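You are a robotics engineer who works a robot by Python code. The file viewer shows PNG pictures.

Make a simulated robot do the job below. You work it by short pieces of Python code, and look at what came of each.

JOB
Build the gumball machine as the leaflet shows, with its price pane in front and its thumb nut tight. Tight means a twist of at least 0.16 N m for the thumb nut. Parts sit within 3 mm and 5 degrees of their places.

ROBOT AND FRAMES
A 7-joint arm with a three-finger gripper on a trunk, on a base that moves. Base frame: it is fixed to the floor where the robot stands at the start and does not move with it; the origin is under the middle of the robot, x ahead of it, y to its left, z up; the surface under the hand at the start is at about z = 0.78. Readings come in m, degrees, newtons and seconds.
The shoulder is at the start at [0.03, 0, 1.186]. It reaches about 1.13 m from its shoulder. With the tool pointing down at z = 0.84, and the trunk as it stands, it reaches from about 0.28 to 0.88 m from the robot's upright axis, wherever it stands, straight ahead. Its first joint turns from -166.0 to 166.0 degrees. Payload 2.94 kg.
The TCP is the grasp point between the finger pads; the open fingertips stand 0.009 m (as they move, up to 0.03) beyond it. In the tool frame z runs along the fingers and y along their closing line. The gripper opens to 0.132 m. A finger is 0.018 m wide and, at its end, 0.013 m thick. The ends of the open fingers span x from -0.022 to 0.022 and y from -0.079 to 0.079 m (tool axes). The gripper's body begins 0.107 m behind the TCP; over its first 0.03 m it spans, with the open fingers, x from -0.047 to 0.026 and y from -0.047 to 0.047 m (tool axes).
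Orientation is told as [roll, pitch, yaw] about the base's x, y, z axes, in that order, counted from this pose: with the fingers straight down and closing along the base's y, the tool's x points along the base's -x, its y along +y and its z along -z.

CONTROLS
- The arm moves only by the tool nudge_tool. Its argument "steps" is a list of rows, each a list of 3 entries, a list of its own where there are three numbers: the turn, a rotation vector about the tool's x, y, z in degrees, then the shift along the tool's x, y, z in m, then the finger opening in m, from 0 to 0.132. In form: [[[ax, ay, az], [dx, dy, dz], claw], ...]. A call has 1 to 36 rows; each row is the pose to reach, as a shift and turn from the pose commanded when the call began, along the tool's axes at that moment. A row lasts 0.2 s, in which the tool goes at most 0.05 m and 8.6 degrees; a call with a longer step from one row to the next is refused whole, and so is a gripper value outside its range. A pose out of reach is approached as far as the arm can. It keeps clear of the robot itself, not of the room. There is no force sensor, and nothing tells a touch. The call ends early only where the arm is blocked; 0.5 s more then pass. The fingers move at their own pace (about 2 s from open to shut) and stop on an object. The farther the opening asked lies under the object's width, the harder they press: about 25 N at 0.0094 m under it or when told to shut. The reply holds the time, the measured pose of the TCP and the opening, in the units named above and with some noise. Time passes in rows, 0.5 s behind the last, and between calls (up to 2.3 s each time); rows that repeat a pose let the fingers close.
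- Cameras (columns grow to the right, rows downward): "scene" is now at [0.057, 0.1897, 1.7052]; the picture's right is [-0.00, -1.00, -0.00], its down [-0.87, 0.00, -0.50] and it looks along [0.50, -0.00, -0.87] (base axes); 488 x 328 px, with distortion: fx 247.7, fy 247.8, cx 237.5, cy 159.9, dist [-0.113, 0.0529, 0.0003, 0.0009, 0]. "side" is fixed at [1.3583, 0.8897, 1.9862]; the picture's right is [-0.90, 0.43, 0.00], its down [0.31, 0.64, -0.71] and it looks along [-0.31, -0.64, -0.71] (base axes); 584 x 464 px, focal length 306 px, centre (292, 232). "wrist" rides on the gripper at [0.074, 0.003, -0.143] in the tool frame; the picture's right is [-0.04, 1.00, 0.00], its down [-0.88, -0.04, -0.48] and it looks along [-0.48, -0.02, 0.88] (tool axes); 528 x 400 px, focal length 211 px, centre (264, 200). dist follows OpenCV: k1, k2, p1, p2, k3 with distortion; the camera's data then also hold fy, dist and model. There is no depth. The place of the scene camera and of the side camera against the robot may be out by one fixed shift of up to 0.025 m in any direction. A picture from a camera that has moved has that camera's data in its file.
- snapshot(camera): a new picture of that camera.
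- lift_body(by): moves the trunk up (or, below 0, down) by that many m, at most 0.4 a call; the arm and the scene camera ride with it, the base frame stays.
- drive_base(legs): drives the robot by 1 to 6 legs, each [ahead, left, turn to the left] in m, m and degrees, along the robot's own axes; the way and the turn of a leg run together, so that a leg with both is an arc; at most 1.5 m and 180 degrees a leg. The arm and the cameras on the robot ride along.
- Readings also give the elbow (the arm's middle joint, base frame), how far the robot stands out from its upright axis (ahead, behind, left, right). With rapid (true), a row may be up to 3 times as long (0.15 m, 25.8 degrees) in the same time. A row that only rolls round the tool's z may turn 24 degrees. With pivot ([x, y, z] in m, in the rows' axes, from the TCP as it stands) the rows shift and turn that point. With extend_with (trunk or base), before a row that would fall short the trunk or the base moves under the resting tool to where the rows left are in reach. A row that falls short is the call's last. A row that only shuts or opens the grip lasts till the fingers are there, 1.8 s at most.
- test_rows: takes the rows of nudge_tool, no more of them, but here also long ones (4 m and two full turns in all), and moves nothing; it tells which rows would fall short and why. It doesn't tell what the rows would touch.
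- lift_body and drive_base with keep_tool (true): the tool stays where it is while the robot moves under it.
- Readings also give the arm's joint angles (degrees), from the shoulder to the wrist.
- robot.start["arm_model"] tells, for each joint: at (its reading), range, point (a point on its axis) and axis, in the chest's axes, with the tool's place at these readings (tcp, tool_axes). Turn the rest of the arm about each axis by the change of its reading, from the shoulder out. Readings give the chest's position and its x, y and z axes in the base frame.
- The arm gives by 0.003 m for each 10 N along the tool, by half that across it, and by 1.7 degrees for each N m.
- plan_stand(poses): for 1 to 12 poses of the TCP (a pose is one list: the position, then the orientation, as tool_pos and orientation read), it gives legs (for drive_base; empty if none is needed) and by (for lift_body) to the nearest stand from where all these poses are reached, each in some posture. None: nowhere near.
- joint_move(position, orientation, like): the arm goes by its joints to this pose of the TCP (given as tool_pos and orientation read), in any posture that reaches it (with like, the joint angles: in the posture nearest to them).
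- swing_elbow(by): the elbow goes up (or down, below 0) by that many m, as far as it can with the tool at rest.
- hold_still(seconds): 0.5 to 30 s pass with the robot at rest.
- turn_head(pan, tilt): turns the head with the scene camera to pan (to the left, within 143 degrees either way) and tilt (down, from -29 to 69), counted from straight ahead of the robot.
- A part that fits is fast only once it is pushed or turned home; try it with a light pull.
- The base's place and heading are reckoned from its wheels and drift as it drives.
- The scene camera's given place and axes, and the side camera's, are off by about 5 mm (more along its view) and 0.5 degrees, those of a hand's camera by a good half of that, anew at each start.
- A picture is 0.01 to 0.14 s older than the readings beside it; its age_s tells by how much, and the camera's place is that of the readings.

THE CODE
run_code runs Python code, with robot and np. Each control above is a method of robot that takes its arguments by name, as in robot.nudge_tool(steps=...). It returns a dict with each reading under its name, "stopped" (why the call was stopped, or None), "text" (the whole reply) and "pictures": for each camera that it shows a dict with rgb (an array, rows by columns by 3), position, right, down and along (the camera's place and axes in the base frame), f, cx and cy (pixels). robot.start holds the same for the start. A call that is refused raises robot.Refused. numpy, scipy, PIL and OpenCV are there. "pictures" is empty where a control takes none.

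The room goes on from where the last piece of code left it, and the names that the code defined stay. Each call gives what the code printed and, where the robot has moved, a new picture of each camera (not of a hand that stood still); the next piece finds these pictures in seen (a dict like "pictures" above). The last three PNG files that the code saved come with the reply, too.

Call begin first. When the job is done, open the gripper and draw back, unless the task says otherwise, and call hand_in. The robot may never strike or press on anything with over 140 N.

Request:
begin()

```text
The code runs in /workdir/runs/start0.
time: 0.0
tool_pos: [0.4703, -0.1648, 1.0944]
orientation: [0.0, 0.1, 0.0]
width: 0.132
joint angles: [20.7, -0.8, 24.0, 106.8, 0.1, 49.8, -20.7]
elbow: [0.1458, -0.043, 1.6]
trunk travel left (down, up): [-0.25, 0.29]
robot x, y, heading: [0.0, -0.0001, 0.1]
stands out: [0.533, 0.27, 0.27, 0.27]
chest position: [0.005, 0.0002, 1.1861]
chest axes: [[1.0, 0.0, -0.0033], [0.0, 1.0, 0.0001], [0.0033, -0.0001, 1.0]]
head pan, tilt: [0.0, 59.8]
at 0 s; pictures: scene, wrist, side
```

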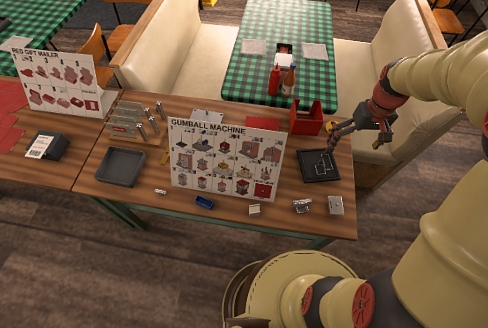

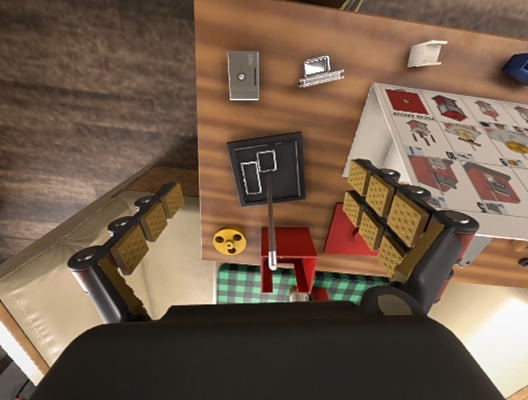

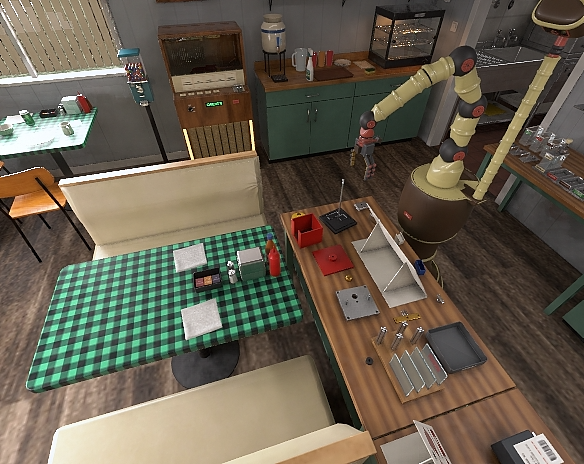

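```python
import cv2, os
from PIL import Image
print(robot.start.keys())
for k,v in robot.start.items():
    if k not in('pictures','text'): print(k,v)
for k,p in robot.start['pictures'].items():
    print(k,{a:b for a,b in p.items() if a!='rgb'})
def up(img,name,box=None,s=3):
    if box: img=img[box[1]:box[3],box[0]:box[2]]
    Image.fromarray(cv2.resize(np.ascontiguousarray(img),None,fx=s,fy=s,interpolation=cv2.INTER_CUBIC)).save(name)
P=robot.start['pictures']
up(P['scene']['rgb'],'a.png',(80,80,370,240),5)
up(P['side']['rgb'],'b.png',(270,170,500,420),5)
up(P['wrist']['rgb'],'c.png',None,3)
print(os.getcwd())
```

```text
dict_keys(['stopped', 'text', 'time', 'tool_pos', 'orientation', 'width', 'joint angles', 'elbow', 'trunk travel left (down, up)', 'robot x, y, heading', 'stands out', 'chest position', 'chest axes', 'head pan, tilt', 'pictures', 'arm_model'])
stopped None
time 0.0
tool_pos [0.4703, -0.1648, 1.0944]
orientation [0.0, 0.1, 0.0]
width 0.132
joint angles [20.7, -0.8, 24.0, 106.8, 0.1, 49.8, -20.7]
elbow [0.1458, -0.043, 1.6]
trunk travel left (down, up) [-0.25, 0.29]
robot x, y, heading [0.0, -0.0001, 0.1]
stands out [0.533, 0.27, 0.27, 0.27]
chest position [0.005, 0.0002, 1.1861]
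chest axes [[1.0, 0.0, -0.0033], [0.0, 1.0, 0.0001], [0.0033, -0.0001, 1.0]]
head pan, tilt [0.0, 59.8]
arm_model {'at': [20.7, -0.81, 24.02, 106.81, 0.06, 49.84, -20.75], 'range': [[-164.0, 164.0], [-84.0, 118.0], [-26.0, 95.0], [2.0, 147.0], [-164.0, 164.0], [-115.0, 115.0], [-172.0, 172.0]], 'point': [[0.0266, 0.0001, -0.1768], [0.026, 0.0001, 0.0012], [0.0223, 0.0013, 0.2247], [0.1399, -0.0434, 0.4143], [0.2597, -0.0886, 0.3615], [0.4613, -0.1646, 0.1817], [0.4617, -0.1646, 0.1117]], 'axis': [[0.0033, -0.0001, -1.0], [0.3536, 0.9354, 0.0011], [0.3536, 0.9354, 0.0011], [0.3536, 0.9354, 0.0011], [0.7185, -0.2708, -0.6407], [0.3542, 0.9352, 0.0019], [0.0058, -0.0002, -1.0]], 'slides': [False, False, False, False, False, False, False], 'tcp': [0.4629, -0.1647, -0.0863], 'tool_axes': [[-1.0, -0.0001, -0.0058], [-0.0001, 1.0, -0.0002], [0.0058, -0.0002, -1.0]]}
scene {'position': array([0.057 , 0.1897, 1.7052]), 'right': array([-9.e-04, -1.e+00, -1.e-04]), 'down': array([-8.661e-01,  8.000e-04, -4.998e-01]), 'along': array([ 4.998e-01, -3.000e-04, -8.661e-01]), 'f': 247.7, 'cx': 237.5, 'cy': 159.9, 'fy': 247.8, 'dist': array([-0.113 ,  0.0529,  0.0003,  0.0009,  0.    ]), 'model': 'radial', 'age_s': 0.118}
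wrist {'position': array([ 0.3981, -0.1628,  1.2387]), 'right': array([ 4.360e-02,  9.991e-01, -2.000e-04]), 'down': array([ 0.8788, -0.0382,  0.4756]), 'along': array([ 0.4752, -0.0209, -0.8796]), 'f': 210.7, 'cx': 264.0, 'cy': 200.0, 'age_s': 0.122}
side {'position': array([1.3583, 0.8897, 1.9862]), 'right': array([-0.9012,  0.4334,  0.    ]), 'down': array([ 0.3059,  0.6361, -0.7084]), 'along': array([-0.307 , -0.6384, -0.7059]), 'f': 306.0, 'cx': 292.0, 'cy': 232.0, 'age_s': 0.129}
/workdir/runs/start0
at 0 s; pictures: a.png, b.png, c.png
```

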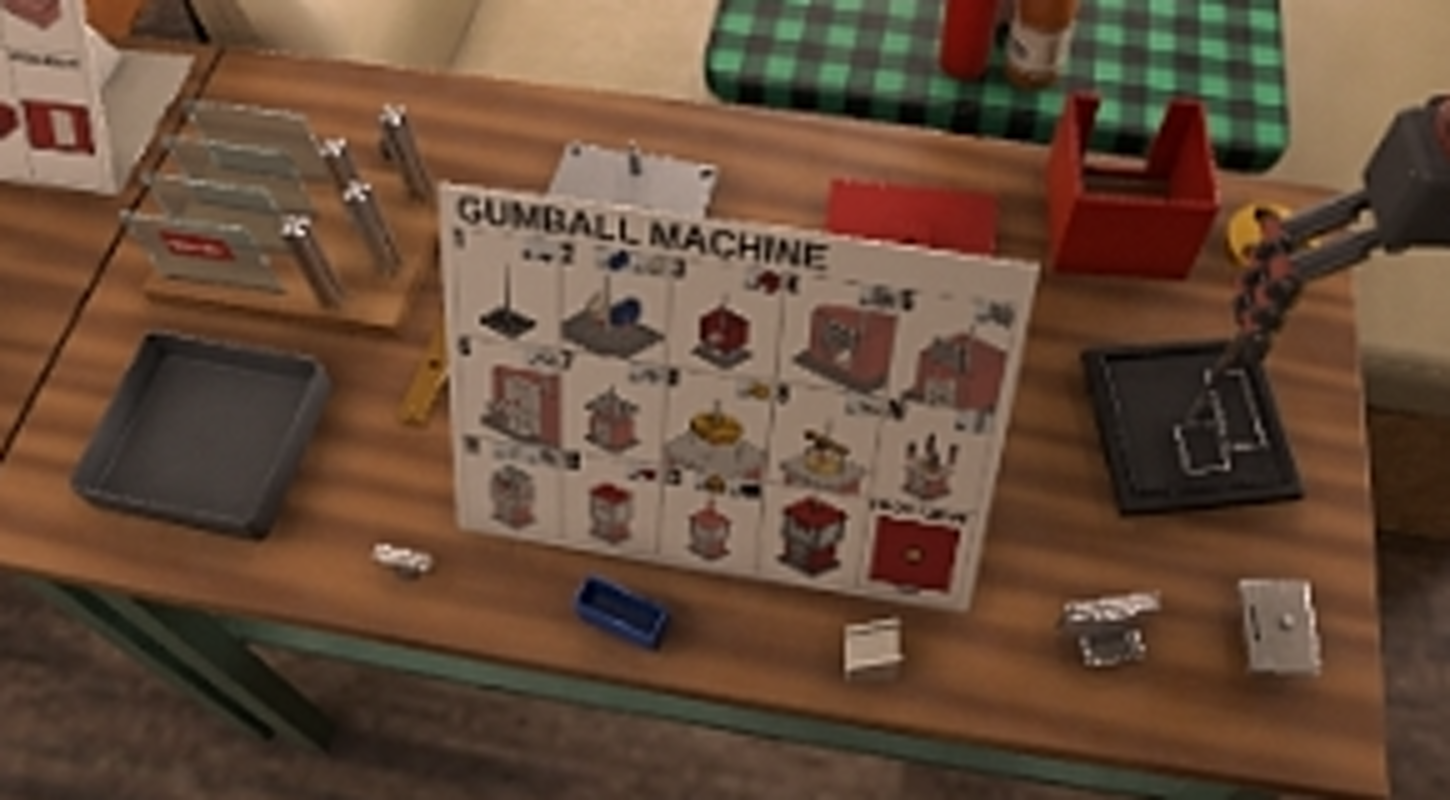

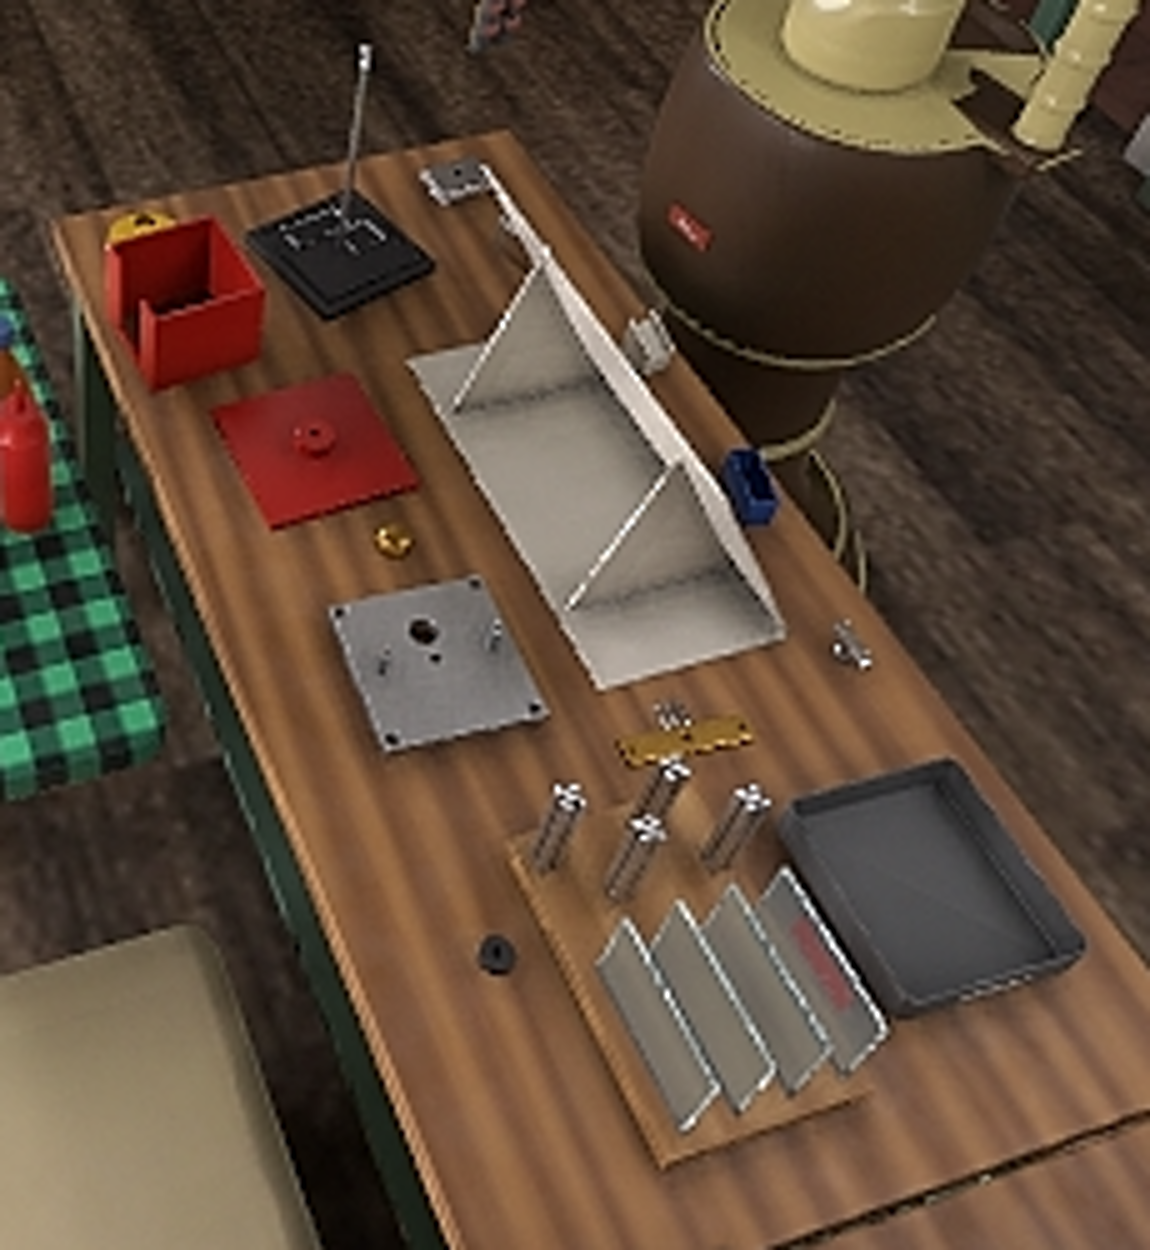

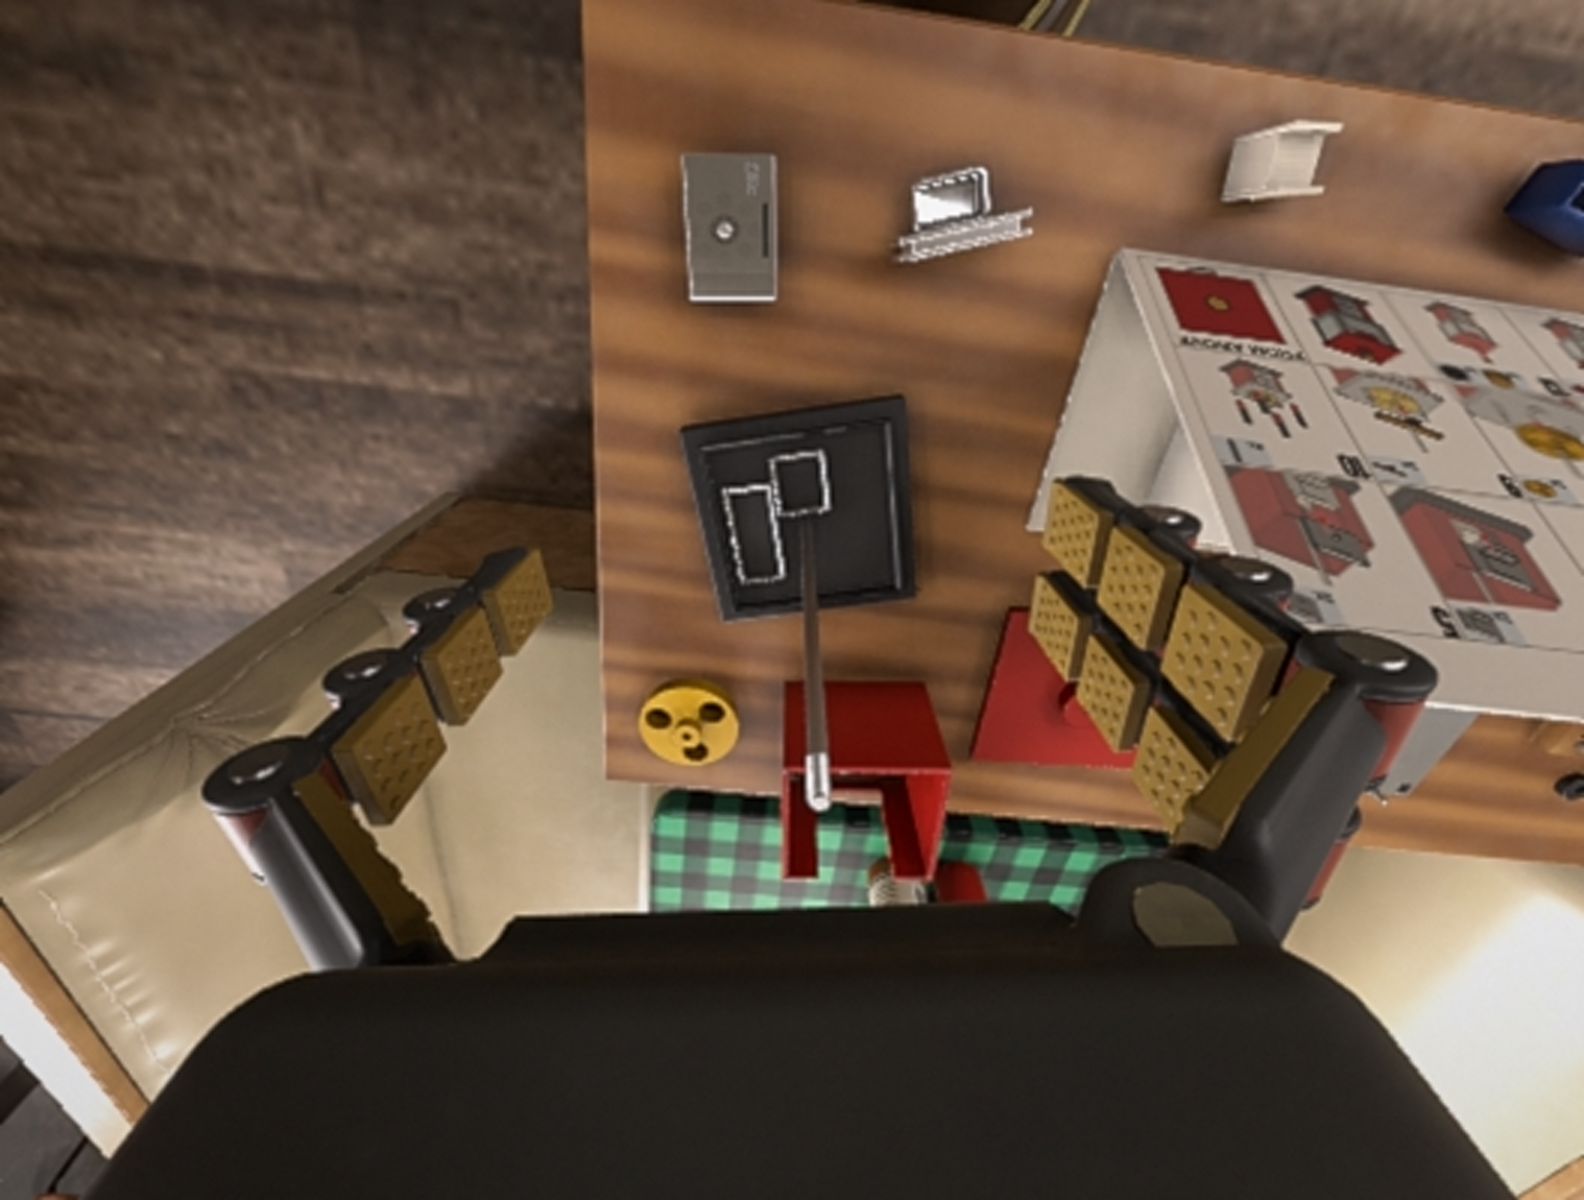

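```python
from scipy.spatial.transform import Rotation as Rot, Slerp
import pickle, time
np.set_printoptions(precision=4,suppress=True,linewidth=150)
R0=np.diag([-1.,1,-1])
def ori2R(o): return Rot.from_euler('xyz',o,degrees=True).as_matrix()@R0
def R2ori(R): return Rot.from_matrix(R@R0).as_euler('xyz',degrees=True)
def camR(p): return np.array([p['right'],p['down'],p['along']],float).T
def ray(p,u,v):
    if 'dist' in p and p.get('dist') is not None:
        K=np.array([[p['f'],0,p['cx']],[0,p.get('fy',p['f']),p['cy']],[0,0,1]])
        x,y=cv2.undistortPoints(np.array([[[u,v]]],float),K,np.array(p['dist'],float))[0,0]
    else: x,y=(u-p['cx'])/p['f'],(v-p['cy'])/p['f']
    d=camR(p)@np.array([x,y,1.]); return np.array(p['position'],float),d/np.linalg.norm(d)
def proj(p,X):
    X=np.atleast_2d(np.array(X,float)); c=(X-p['position'])@camR(p)
    if 'dist' in p and p.get('dist') is not None:
        K=np.array([[p['f'],0,p['cx']],[0,p.get('fy',p['f']),p['cy']],[0,0,1]])
        return cv2.projectPoints(c,np.zeros(3),np.zeros(3),K,np.array(p['dist'],float))[0][:,0]
    return np.c_[p['f']*c[:,0]/c[:,2]+p['cx'],p['f']*c[:,1]/c[:,2]+p['cy']]
def onz(p,u,v,z=0.78):
    o,d=ray(p,u,v); return o+d*(z-o[2])/d[2]
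def tri(obs):
    A=np.zeros((3,3));b=np.zeros(3)
    for p,u,v in obs:
        o,d=ray(p,u,v);M=np.eye(3)-np.outer(d,d);A+=M;b+=M@o
    X=np.linalg.solve(A,b)
    return X,[ (proj(p,X)[0]-[u,v]).round(1).tolist() for p,u,v in obs]
sc,sd,wr=P['scene'],P['side'],P['wrist']
def S(x,y): return (sc,80+x/5,80+y/5)
def D(x,y): return (sd,270+x/5,170+y/5)
def W(x,y): return (wr,x/3,y/3)
print('leaf BL',onz(*S(460,528)),'BR',onz(*S(968,610)),onz(*W(1125,250)))
print('leaf TR',tri([S(1038,265),D(485,168)]))
print('rod top',tri([D(365,48),W(820,800)]))
print('table corners',onz(*S(1388,795)),onz(*S(1355,190)),onz(*W(607,778)),onz(*S(0,565)),onz(*S(225,45)))
for n,a in dict(mech=S(1280,625),chute=S(1110,630),white=S(872,650),blue=S(622,615),handle=S(402,560),tray=S(200,440),base=S(1190,430),wheel=W(688,722),body=D(185,320),lid=D(315,450),nut=D(392,542),deck=D(438,665),bar=D(685,742),black=D(495,957),rack=D(690,980)).items():
    print(n,onz(*a))
```

```text
leaf BL [0.4694 0.4585 0.78  ] BR [0.3991 0.0471 0.78  ] [0.4027 0.0485 0.78  ]
leaf TR (array([0.541 , 0.0227, 1.0455]), [[0.4, -0.2], [0.2, 0.2]])
rod top (array([ 0.5657, -0.1603,  1.0769]), [[-0.0, 0.0], [-0.0, 0.0]])
table corners [ 0.2487 -0.2598  0.78  ] [ 0.8279 -0.3679  0.78  ] [ 0.8348 -0.3622  0.78  ] [0.4325 0.8462 0.78  ] [1.0305 0.7928 0.78  ]
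mech [ 0.3838 -0.2016  0.78  ]
chute [ 0.3815 -0.064   0.78  ]
white [0.3666 0.1241 0.78  ]
blue [0.3951 0.32   0.78  ]
handle [0.4408 0.5028 0.78  ]
tray [0.5509 0.6994 0.78  ]
base [ 0.5604 -0.1566  0.78  ]
wheel [ 0.7694 -0.275   0.78  ]
body [ 0.7655 -0.1509  0.78  ]
lid [0.7327 0.0726 0.78  ]
nut [0.7254 0.2044 0.78  ]
deck [0.7634 0.3382 0.78  ]
bar [0.6136 0.4957 0.78  ]
black [0.8731 0.5774 0.78  ]
rack [0.7473 0.6576 0.78  ]
at 0 s; pictures: none, as the robot has not moved
```

```python
class G: pass
g=G(); g.last=robot.start; g.pc=np.array(robot.start['tool_pos']); g.Rc=ori2R(robot.start['orientation']); g.w=0.132
g.pics={}
def meas(r=None):
    r=r or g.last
    return np.array(r['tool_pos']),ori2R(r['orientation'])
_p,_R=meas()
CAMP=_R.T@(wr['position']-_p); CAMR=_R.T@camR(wr)
print(CAMP,CAMR)
def note(r):
    if 'tool_pos' in r: g.last=r
    return r
def sync():
    g.pc,g.Rc=meas()
def rows_for(wps,v=0.03,a=6.0):
    # wps: list of (p,R,w[,v]) ; returns absolute poses per row
    out=[];p0,Ra,w0=g.pc,g.Rc,g.w
    for wp in wps:
        p1=p0 if wp[0] is None else np.array(wp[0],float); Rb=Ra if wp[1] is None else wp[1]; w1=w0 if (len(wp)<3 or wp[2] is None) else wp[2]
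        vv=wp[3] if len(wp)>3 else v
        rv=Rot.from_matrix(Ra.T@Rb).as_rotvec()
        n=max(1,int(np.ceil(np.linalg.norm(p1-p0)/vv-1e-6)),int(np.ceil(np.degrees(np.linalg.norm(rv))/a-1e-6)))
        for i in range(1,n+1):
            out.append((p0+(p1-p0)*i/n,Ra@Rot.from_rotvec(rv*i/n).as_matrix(),w1))
        p0,Ra,w0=p1,Rb,w1
    return out
def rel(rows):
    return [[Rot.from_matrix(g.Rc.T@R).as_rotvec(degrees=True).tolist(),(g.Rc.T@(p-g.pc)).tolist(),float(w)] for p,R,w in rows]
def status(tag=''):
    r=g.last;p,R=meas()
    print(tag,'pos',p,'ori',r['orientation'],'w',r['width'],'err mm',((p-g.pc)*1000).round(1),'deg',Rot.from_matrix(R@g.Rc.T).as_rotvec(degrees=True).round(1),'q',r['joint angles'],'stopped:',r['stopped'])
def runrows(rows,quiet=False,**kw):
    while rows:
        n=0
        for p,R,w in rows[:36]:
            if np.degrees(np.linalg.norm(Rot.from_matrix(g.Rc.T@R).as_rotvec()))>170: break
            n+=1
        ch,rows=rows[:n],rows[n:]
        r=note(robot.nudge_tool(steps=rel(ch),**kw))
        g.pc,g.Rc,g.w=ch[-1]
        if r['stopped']:
            status('STOP'); print(r['text']); sync(); raise RuntimeError('stopped: '+str(r['stopped']))
    if not quiet: status()
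    return r
def path(wps,v=0.03,a=6.0,quiet=False,**kw): return runrows(rows_for(wps,v,a),quiet,**kw)
def go(p=None,R=None,w=None,v=0.03,a=6.0,quiet=False,**kw): return path([(p,R,w)],v,a,quiet,**kw)
def test(wps):
    rows=[];
    p0,Ra=g.pc,g.Rc
    for wp in wps:
        p0=p0 if wp[0] is None else np.array(wp[0],float);Ra=Ra if wp[1] is None else wp[1]
        rows.append((p0,Ra,g.w))
    r=robot.test_rows(steps=rel(rows)); print(r['text']); return r
def snap(name=None,cam='wrist'):
    r=note(robot.snapshot(camera=cam)); p=dict(r['pictures'][cam]); p['tp'],p['tR']=meas(); p['width']=g.last['width']
    if name: g.pics[name]=p
    return p
def campose(pos,along,right):
    a=np.array(along,float);a/=np.linalg.norm(a);r=np.array(right,float);r-=a*(r@a);r/=np.linalg.norm(r)
    C=np.array([r,np.cross(a,r),a]).T; R=C@CAMR.T
    return np.array(pos)-R@CAMP,R
LBL=np.array([0.4694,0.4585,0.78]);LBR=np.array([0.401,0.048,0.78]);LTR=np.array([0.541,0.0227,1.0455])
Lu=(LBR-LBL);Lw=np.linalg.norm(Lu);Lu/=Lw;Lv=LTR-LBR;Lv-=Lu*(Lv@Lu);Lh=np.linalg.norm(Lv);Lv/=Lh;Ln=np.cross(Lu,Lv)
print(Lw,Lh,Ln)
c=LBL+Lu*Lw/2+Lv*Lh*0.6
pv,Rv=campose(c+Ln*0.24,-Ln,-Lu)
print(pv,R2ori(Rv))
wps=[([0.42,-0.1,1.16],None),([0.42,0.25,1.16],Rv),(pv,Rv)]
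test(wps)
```

```text
[ 0.0725  0.002  -0.1442] [[-0.0436 -0.878  -0.4767]
 [ 0.9991 -0.0382 -0.0209]
 [ 0.0001 -0.4771  0.8788]]
0.416159596789501 0.30120849078700496 [-0.8695  0.1449  0.4723]
[0.4488 0.2522 0.972 ] [ -1.6329 -33.2812  -6.4725]
every row is in reach
at 0 s; pictures: scene, wrist, side
```

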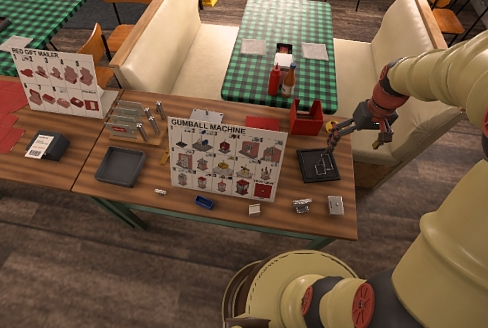

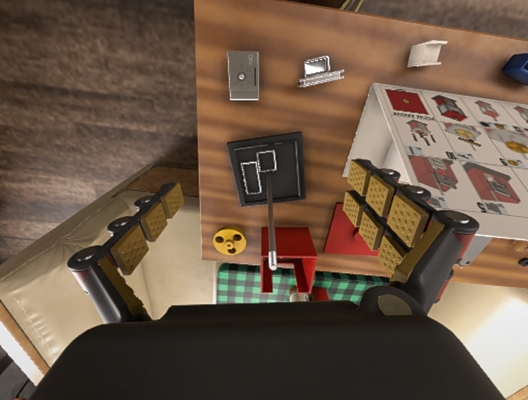

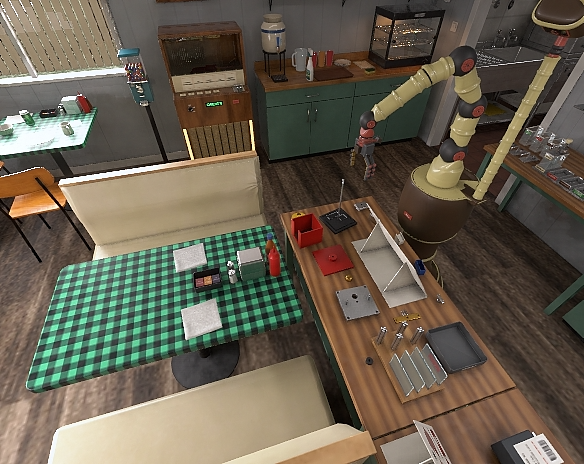

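```python
path(wps,v=0.04)
p=snap('L0')
up(p['rgb'][::-1,::-1],'a.png',None,3)
```

```text
pos [0.4497 0.2491 0.9711] ori [-1.7, -33.4, -6.6] w 0.132 err mm [ 0.9 -3.1 -0.9] deg [-0.1 -0.1 -0.2] q [-45.0, -13.7, 59.5, 103.4, -71.6, 28.3, 116.3] stopped: None
at 5 s; pictures: scene, wrist, side, a.png
```

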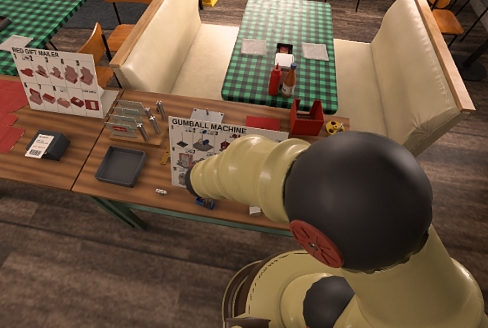

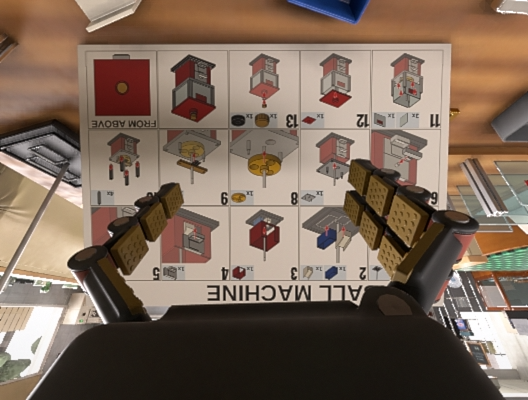

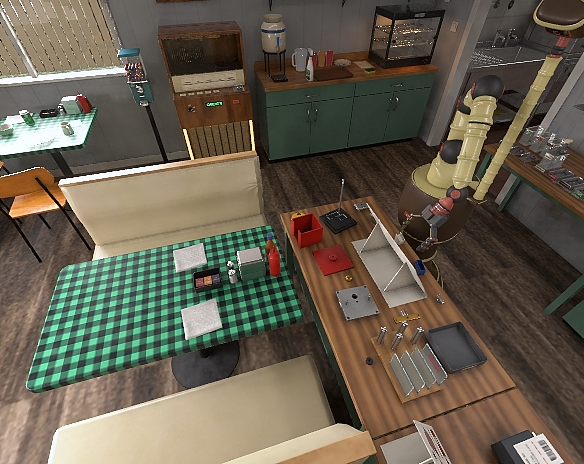

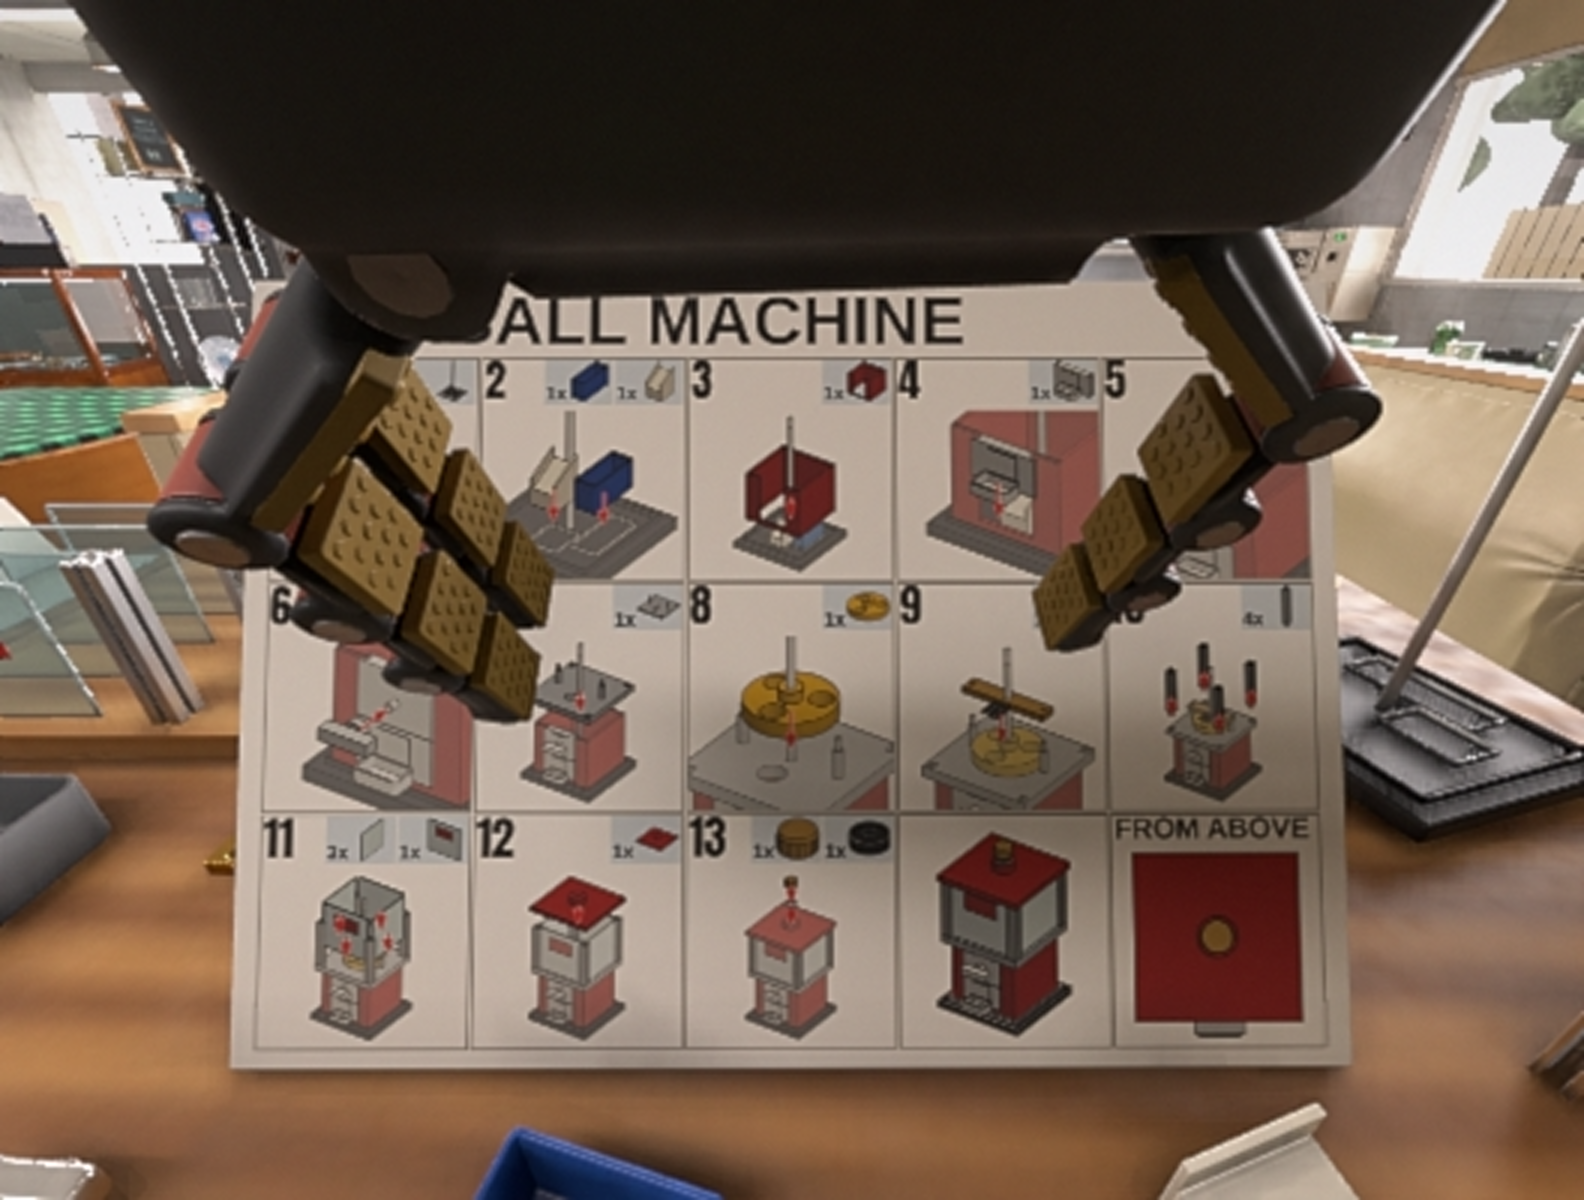

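```python
p=g.pics['L0']
def F(x,y): return (p,528-x/3,400-y/3)
print(onz(*F(231,1068)),onz(*F(1350,1066)))
def rect(p,O,U,V,w,h,res=0.00025,interp=cv2.INTER_CUBIC):
    # image with O at bottom-left, U to right, V up
    nx,ny=int(round(w/res)),int(round(h/res))
    a,b=np.meshgrid((np.arange(nx)+.5)*res,h-(np.arange(ny)+.5)*res)
    X=np.array(O)+a[...,None]*np.array(U)+b[...,None]*np.array(V)
    uv=proj(p,X.reshape(-1,3)).reshape(ny,nx,2).astype(np.float32)
    if p.get('dist') is None: uv-=0.5
    return cv2.remap(np.ascontiguousarray(p['rgb']),uv[...,0],uv[...,1],interp),uv
Ls=[]
for (a,b) in [(0.09,0.27),(0.21,0.27),(0.33,0.27),(0.33,0.19),(0.21,0.19),(0.09,0.19),(0.09,0.12),(0.21,0.12),(0.33,0.12)]:
    pv,Rv=campose(LBL+Lu*a+Lv*b+Ln*0.2,-Ln,-Lu)
    go(pv,Rv,quiet=True); Ls.append(snap())
status()
for i,n in zip((0,2,5),'abc'): up(Ls[i]['rgb'][::-1,::-1],n+'.png',None,3)
```

```text
[0.4739 0.4606 0.78  ] [0.4043 0.0404 0.78  ]
 pos [0.4348 0.1335 0.9032] ori [-1.8, -33.4, -6.5] w 0.132 err mm [-0.4  2.7  3.6] deg [-0.2 -0.1 -0.1] q [-31.2, -33.1, 89.3, 98.6, -94.2, 21.1, 127.7] stopped: None
at 17 s; pictures: scene, wrist, side, a.png, b.png, c.png
```

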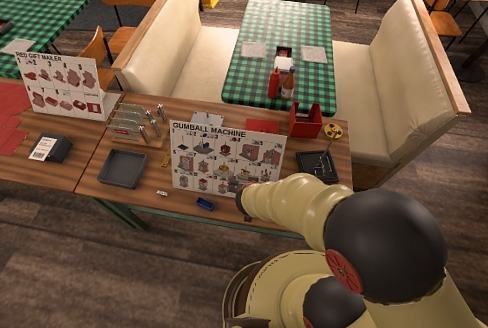

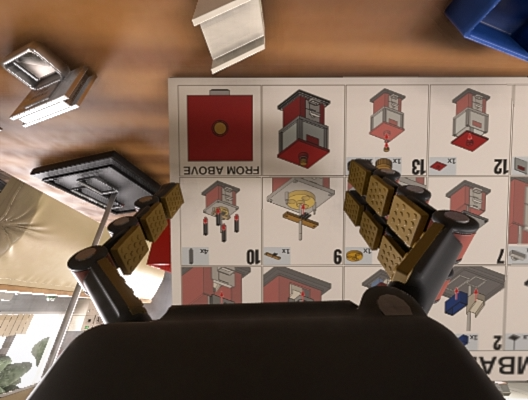

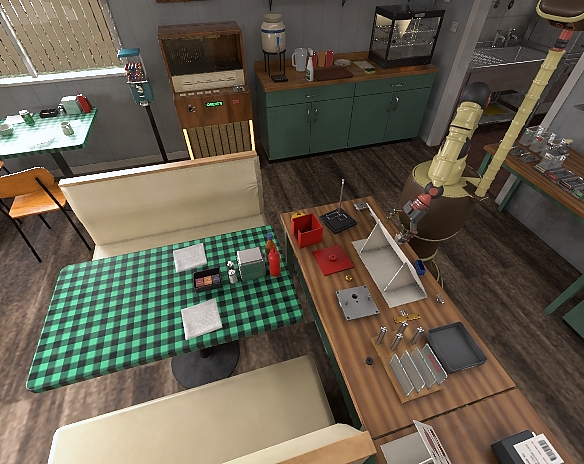

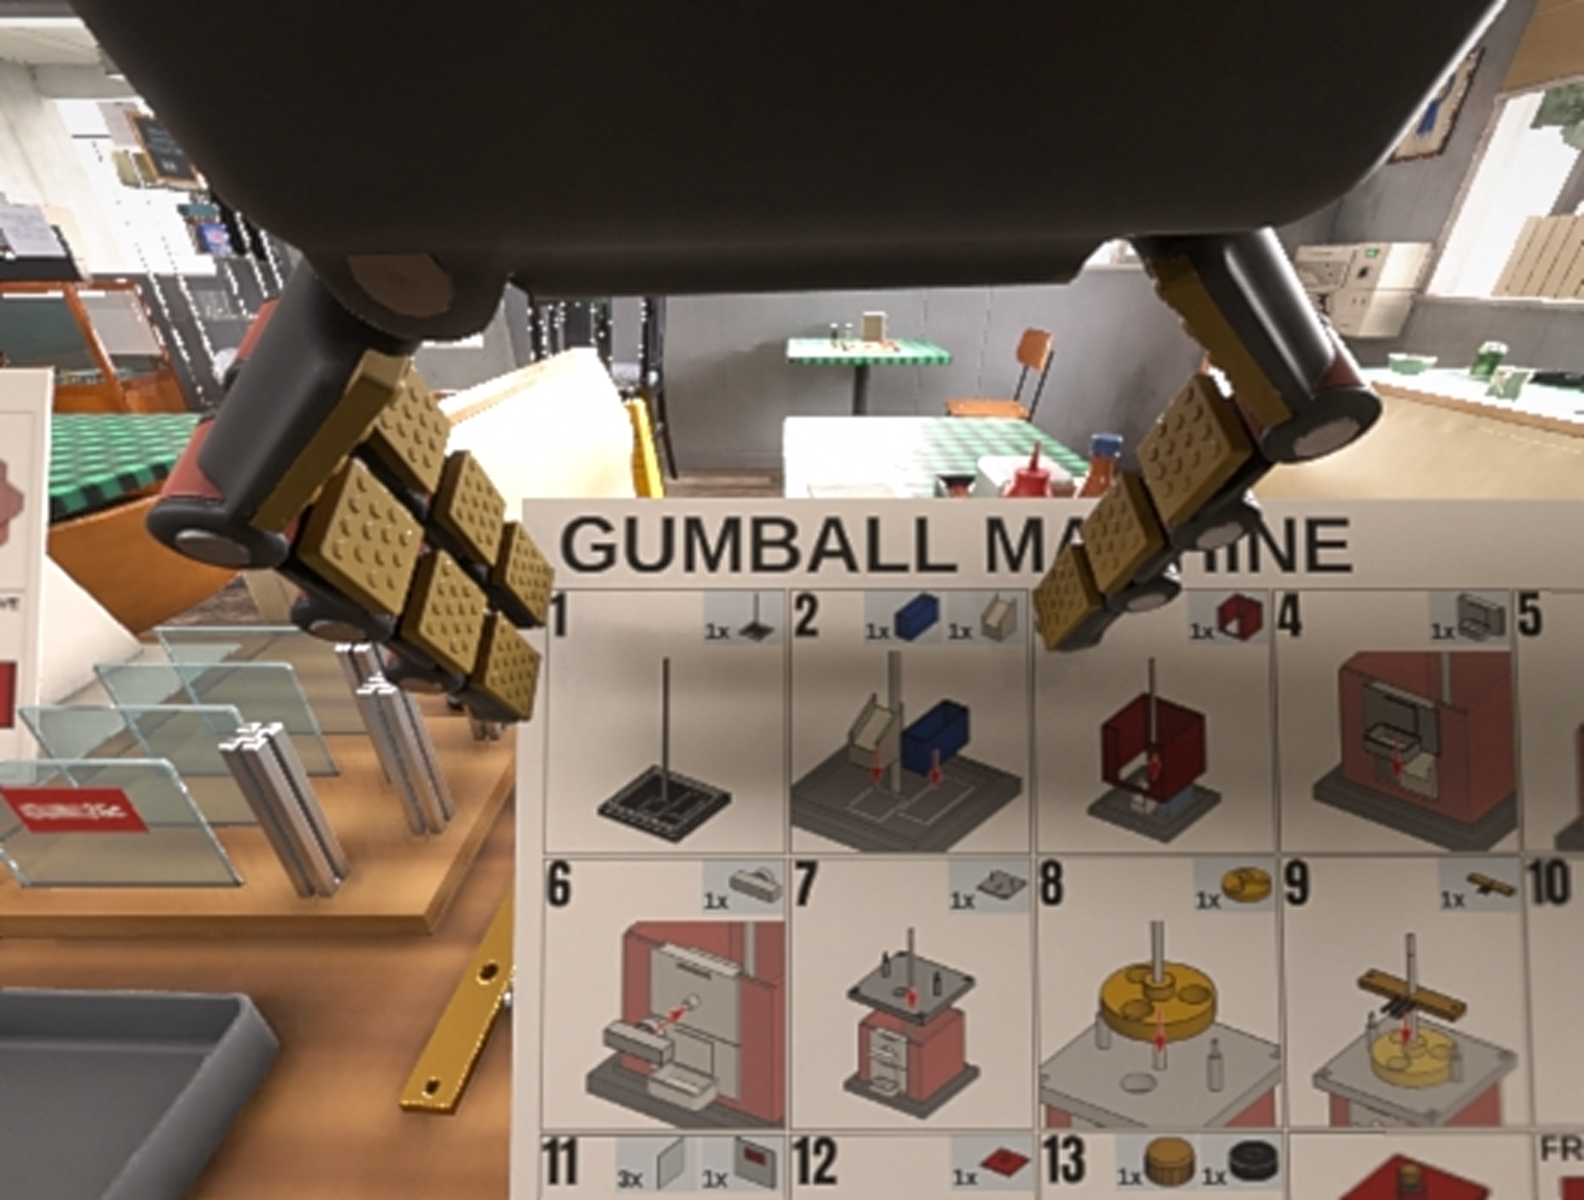

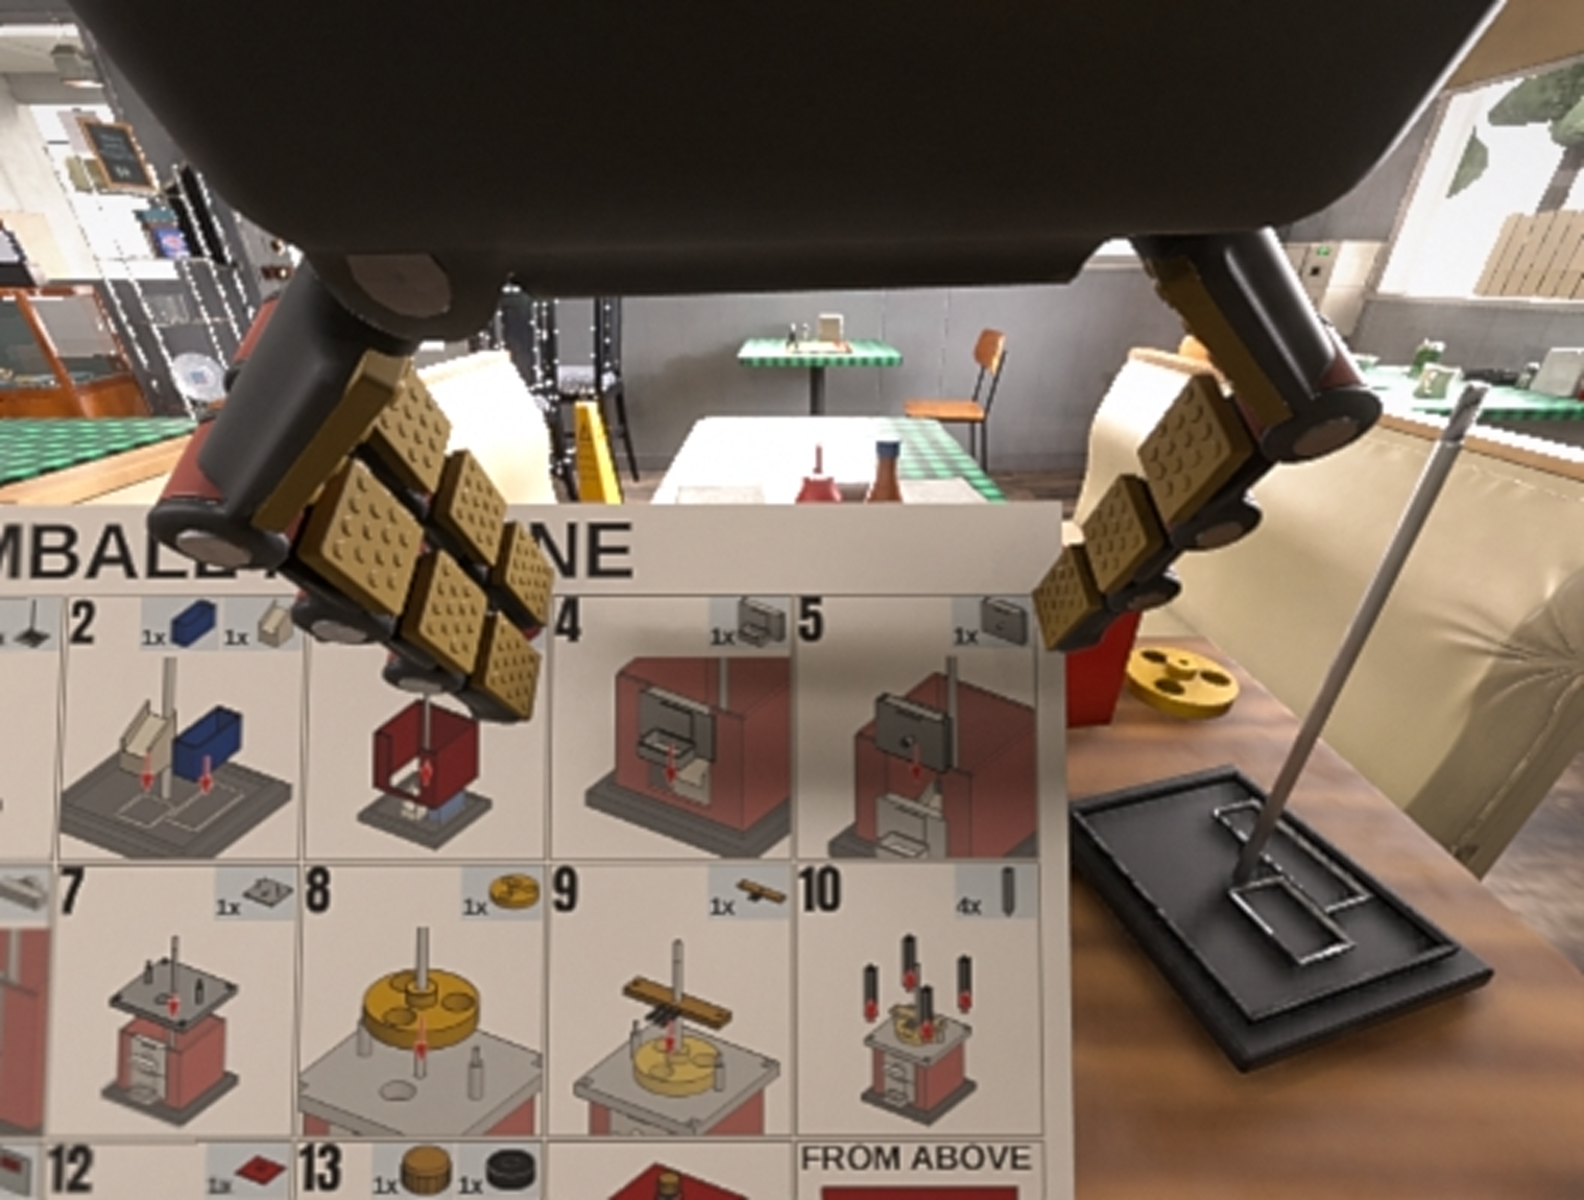

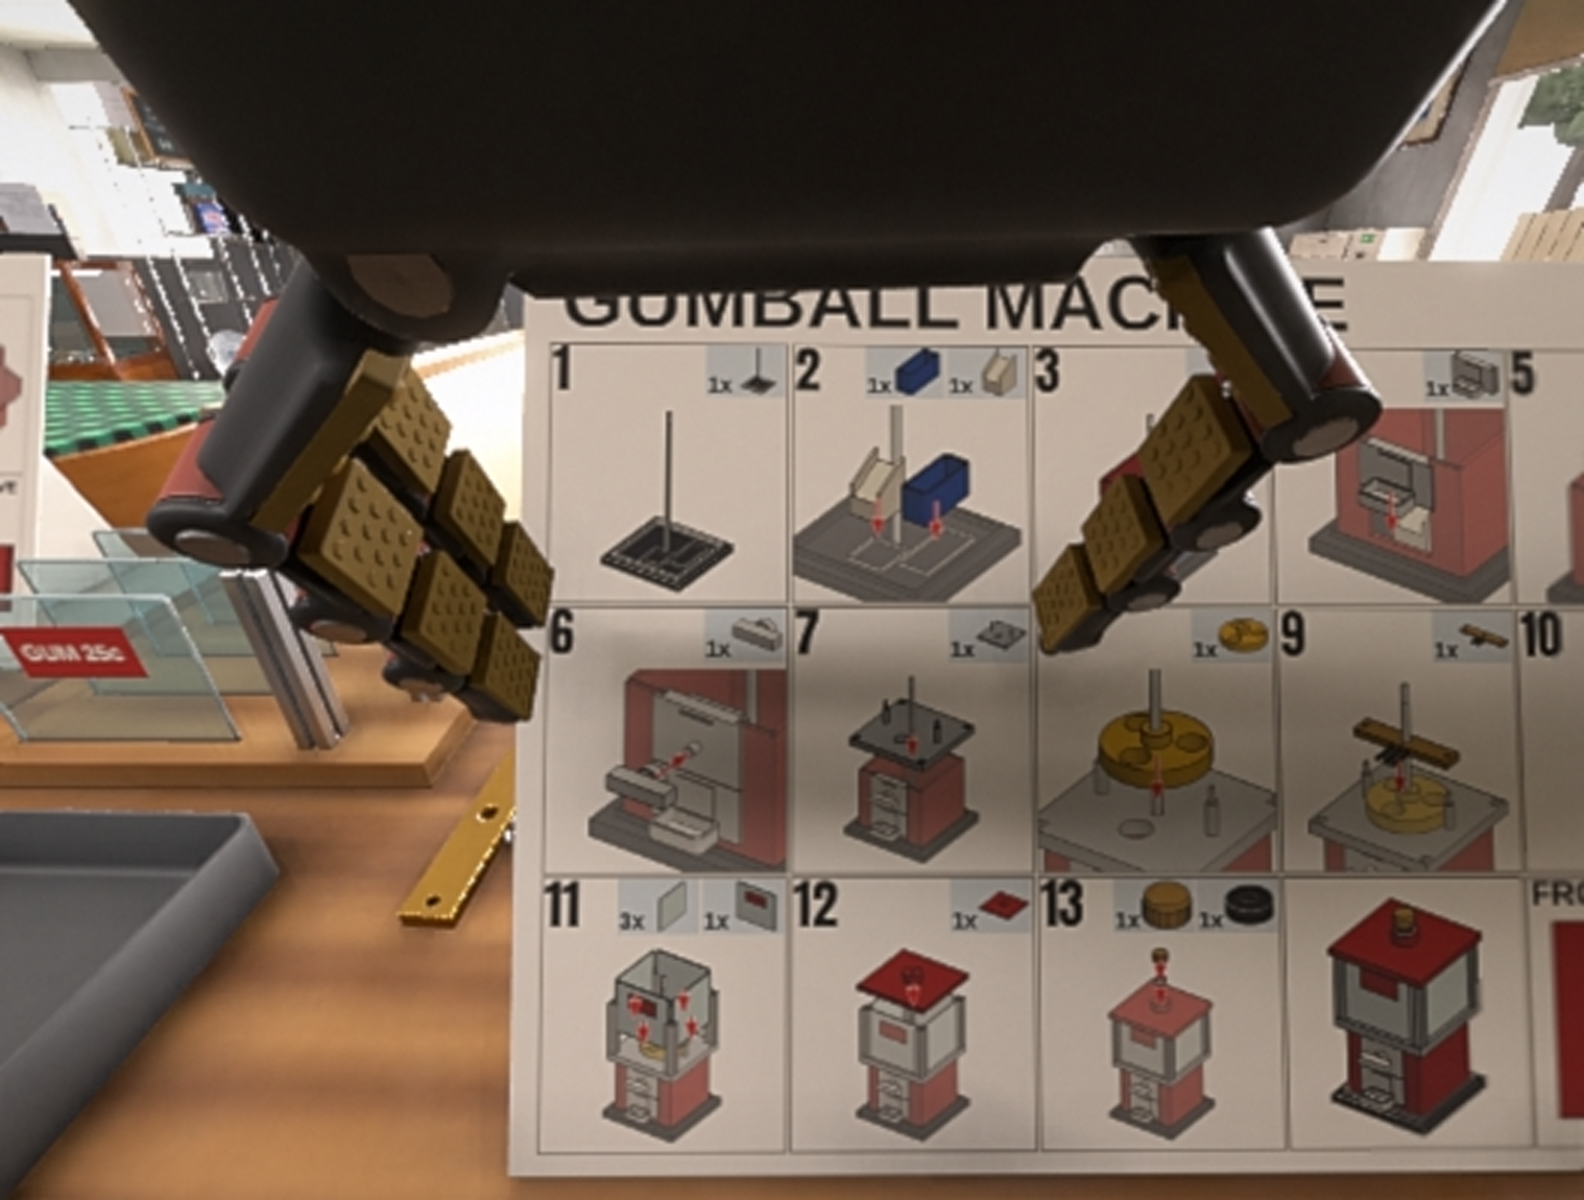

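```python
for i in range(5):
    note(robot.hold_still(seconds=0.5)); status()
print(g.last['text'])
# finger mask (open)
FM=np.ones((400,528),np.uint8)
cv2.fillPoly(FM,[np.array([[0,400],[0,250],[60,235],[125,190],[165,172],[190,178],[188,205],[150,305],[165,296],[350,292],[365,280],[335,215],[340,150],[400,160],[485,205],[480,240],[455,310],[528,380],[528,400]])],0)
allL=[g.pics['L0']]+Ls
LBL=np.array([0.4739,0.4606,0.78]);LBR=np.array([0.4043,0.0404,0.78]);Lu=(LBR-LBL)/np.linalg.norm(LBR-LBL);Lv-=Lu*(Lv@Lu);Lv/=np.linalg.norm(Lv);Ln=np.cross(Lu,Lv)
def panel(ci,ri,res=0.00016):
    a0=0.008+0.082*ci-0.004;b0=0.007+0.088*(2-ri)-0.003
    ims=[]
    for p in allL:
        im,uv=rect(p,LBL+Lu*a0+Lv*b0,Lu,Lv,0.09,0.096,res,cv2.INTER_LANCZOS4)
        m=cv2.remap(FM,uv[...,0],uv[...,1],cv2.INTER_NEAREST)
        ims.append((m.mean(),im.astype(np.float32),m))
    ims.sort(key=lambda t:-t[0]);ref=ims[0][1]
    def nrm(im):
        gr=im.mean(2);return cv2.GaussianBlur(gr,(0,0),2)/(cv2.GaussianBlur(gr,(0,0),25)+5)
    acc=np.zeros_like(ref);wt=np.zeros(ref.shape[:2],np.float32)
    for f,im,m in ims:
        if f<0.5: continue
        Wm=np.eye(2,3,dtype=np.float32)
        try: cc,Wm=cv2.findTransformECC(cv2.GaussianBlur(nrm(ref),(0,0),5),cv2.GaussianBlur(nrm(im),(0,0),5),Wm,cv2.MOTION_AFFINE,(3,40,1e-4),m,1); cc,Wm=cv2.findTransformECC(nrm(ref),nrm(im),Wm,cv2.MOTION_AFFINE,(3,40,1e-5),m,1)
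        except Exception as e: continue
        if cc<0.8: continue
        sz=ref.shape[1::-1];i2=cv2.warpAffine(im,Wm,sz,flags=cv2.INTER_LINEAR+cv2.WARP_INVERSE_MAP);m2=cv2.warpAffine(m.astype(np.float32),Wm,sz,flags=cv2.INTER_LINEAR+cv2.WARP_INVERSE_MAP)
        acc+=i2*m2[...,None];wt+=m2
    o=acc/np.maximum(wt,1e-3)[...,None]
    o=o+1.2*(o-cv2.GaussianBlur(o,(0,0),4))
    o=o/np.percentile(o.reshape(-1,3),85,axis=0)
    return (np.clip(o,0,1.08)**0.8*235).astype(np.uint8)
pn=[panel(i%5,i//5) for i in range(15)]
Image.fromarray(np.vstack([np.hstack(pn[0:3]),np.hstack(pn[3:6])])).save('a.png')
Image.fromarray(np.vstack([np.hstack(pn[6:9]),np.hstack(pn[9:12])])).save('b.png')
Image.fromarray(np.hstack(pn[12:15])).save('c.png')
```

```text
pos [0.4347 0.133  0.9034] ori [-1.8, -33.4, -6.5] w 0.132 err mm [-0.5  2.2  3.8] deg [-0.2 -0.1 -0.1] q [-31.3, -33.1, 89.2, 98.7, -94.1, 21.2, 127.6] stopped: None
 pos [0.4348 0.133  0.9034] ori [-1.8, -33.4, -6.6] w 0.132 err mm [-0.4  2.2  3.8] deg [-0.2 -0.1 -0.2] q [-31.3, -33.1, 89.2, 98.7, -94.1, 21.2, 127.6] stopped: None
 pos [0.4348 0.133  0.9034] ori [-1.8, -33.4, -6.6] w 0.132 err mm [-0.4  2.2  3.8] deg [-0.2 -0.1 -0.2] q [-31.3, -33.1, 89.2, 98.7, -94.1, 21.2, 127.6] stopped: None
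 pos [0.4348 0.133  0.9034] ori [-1.8, -33.4, -6.6] w 0.132 err mm [-0.4  2.2  3.8] deg [-0.2 -0.1 -0.2] q [-31.3, -33.0, 89.2, 98.7, -94.1, 21.2, 127.6] stopped: None
 pos [0.4348 0.133  0.9034] ori [-1.8, -33.4, -6.6] w 0.132 err mm [-0.4  2.2  3.8] deg [-0.2 -0.1 -0.2] q [-31.3, -33.1, 89.2, 98.7, -94.1, 21.2, 127.6] stopped: None
time: 19.7
tool_pos: [0.4348, 0.133, 0.9034]
orientation: [-1.8, -33.4, -6.6]
width: 0.132
joint angles: [-31.3, -33.1, 89.2, 98.7, -94.1, 21.2, 127.6]
elbow: [0.1032, 0.0456, 1.4823]
trunk travel left (down, up): [-0.271, 0.269]
robot x, y, heading: [0.0, -0.0001, 0.1]
stands out: [0.468, 0.27, 0.274, 0.27]
chest position: [0.0027, 0.0017, 1.2062]
chest axes: [[1.0, 0.0, -0.0021], [0.0, 1.0, -0.0017], [0.0021, 0.0017, 1.0]]
head pan, tilt: [0.0, 59.8]
at 20 s; pictures: scene, wrist, side, a.png, b.png, c.png
```

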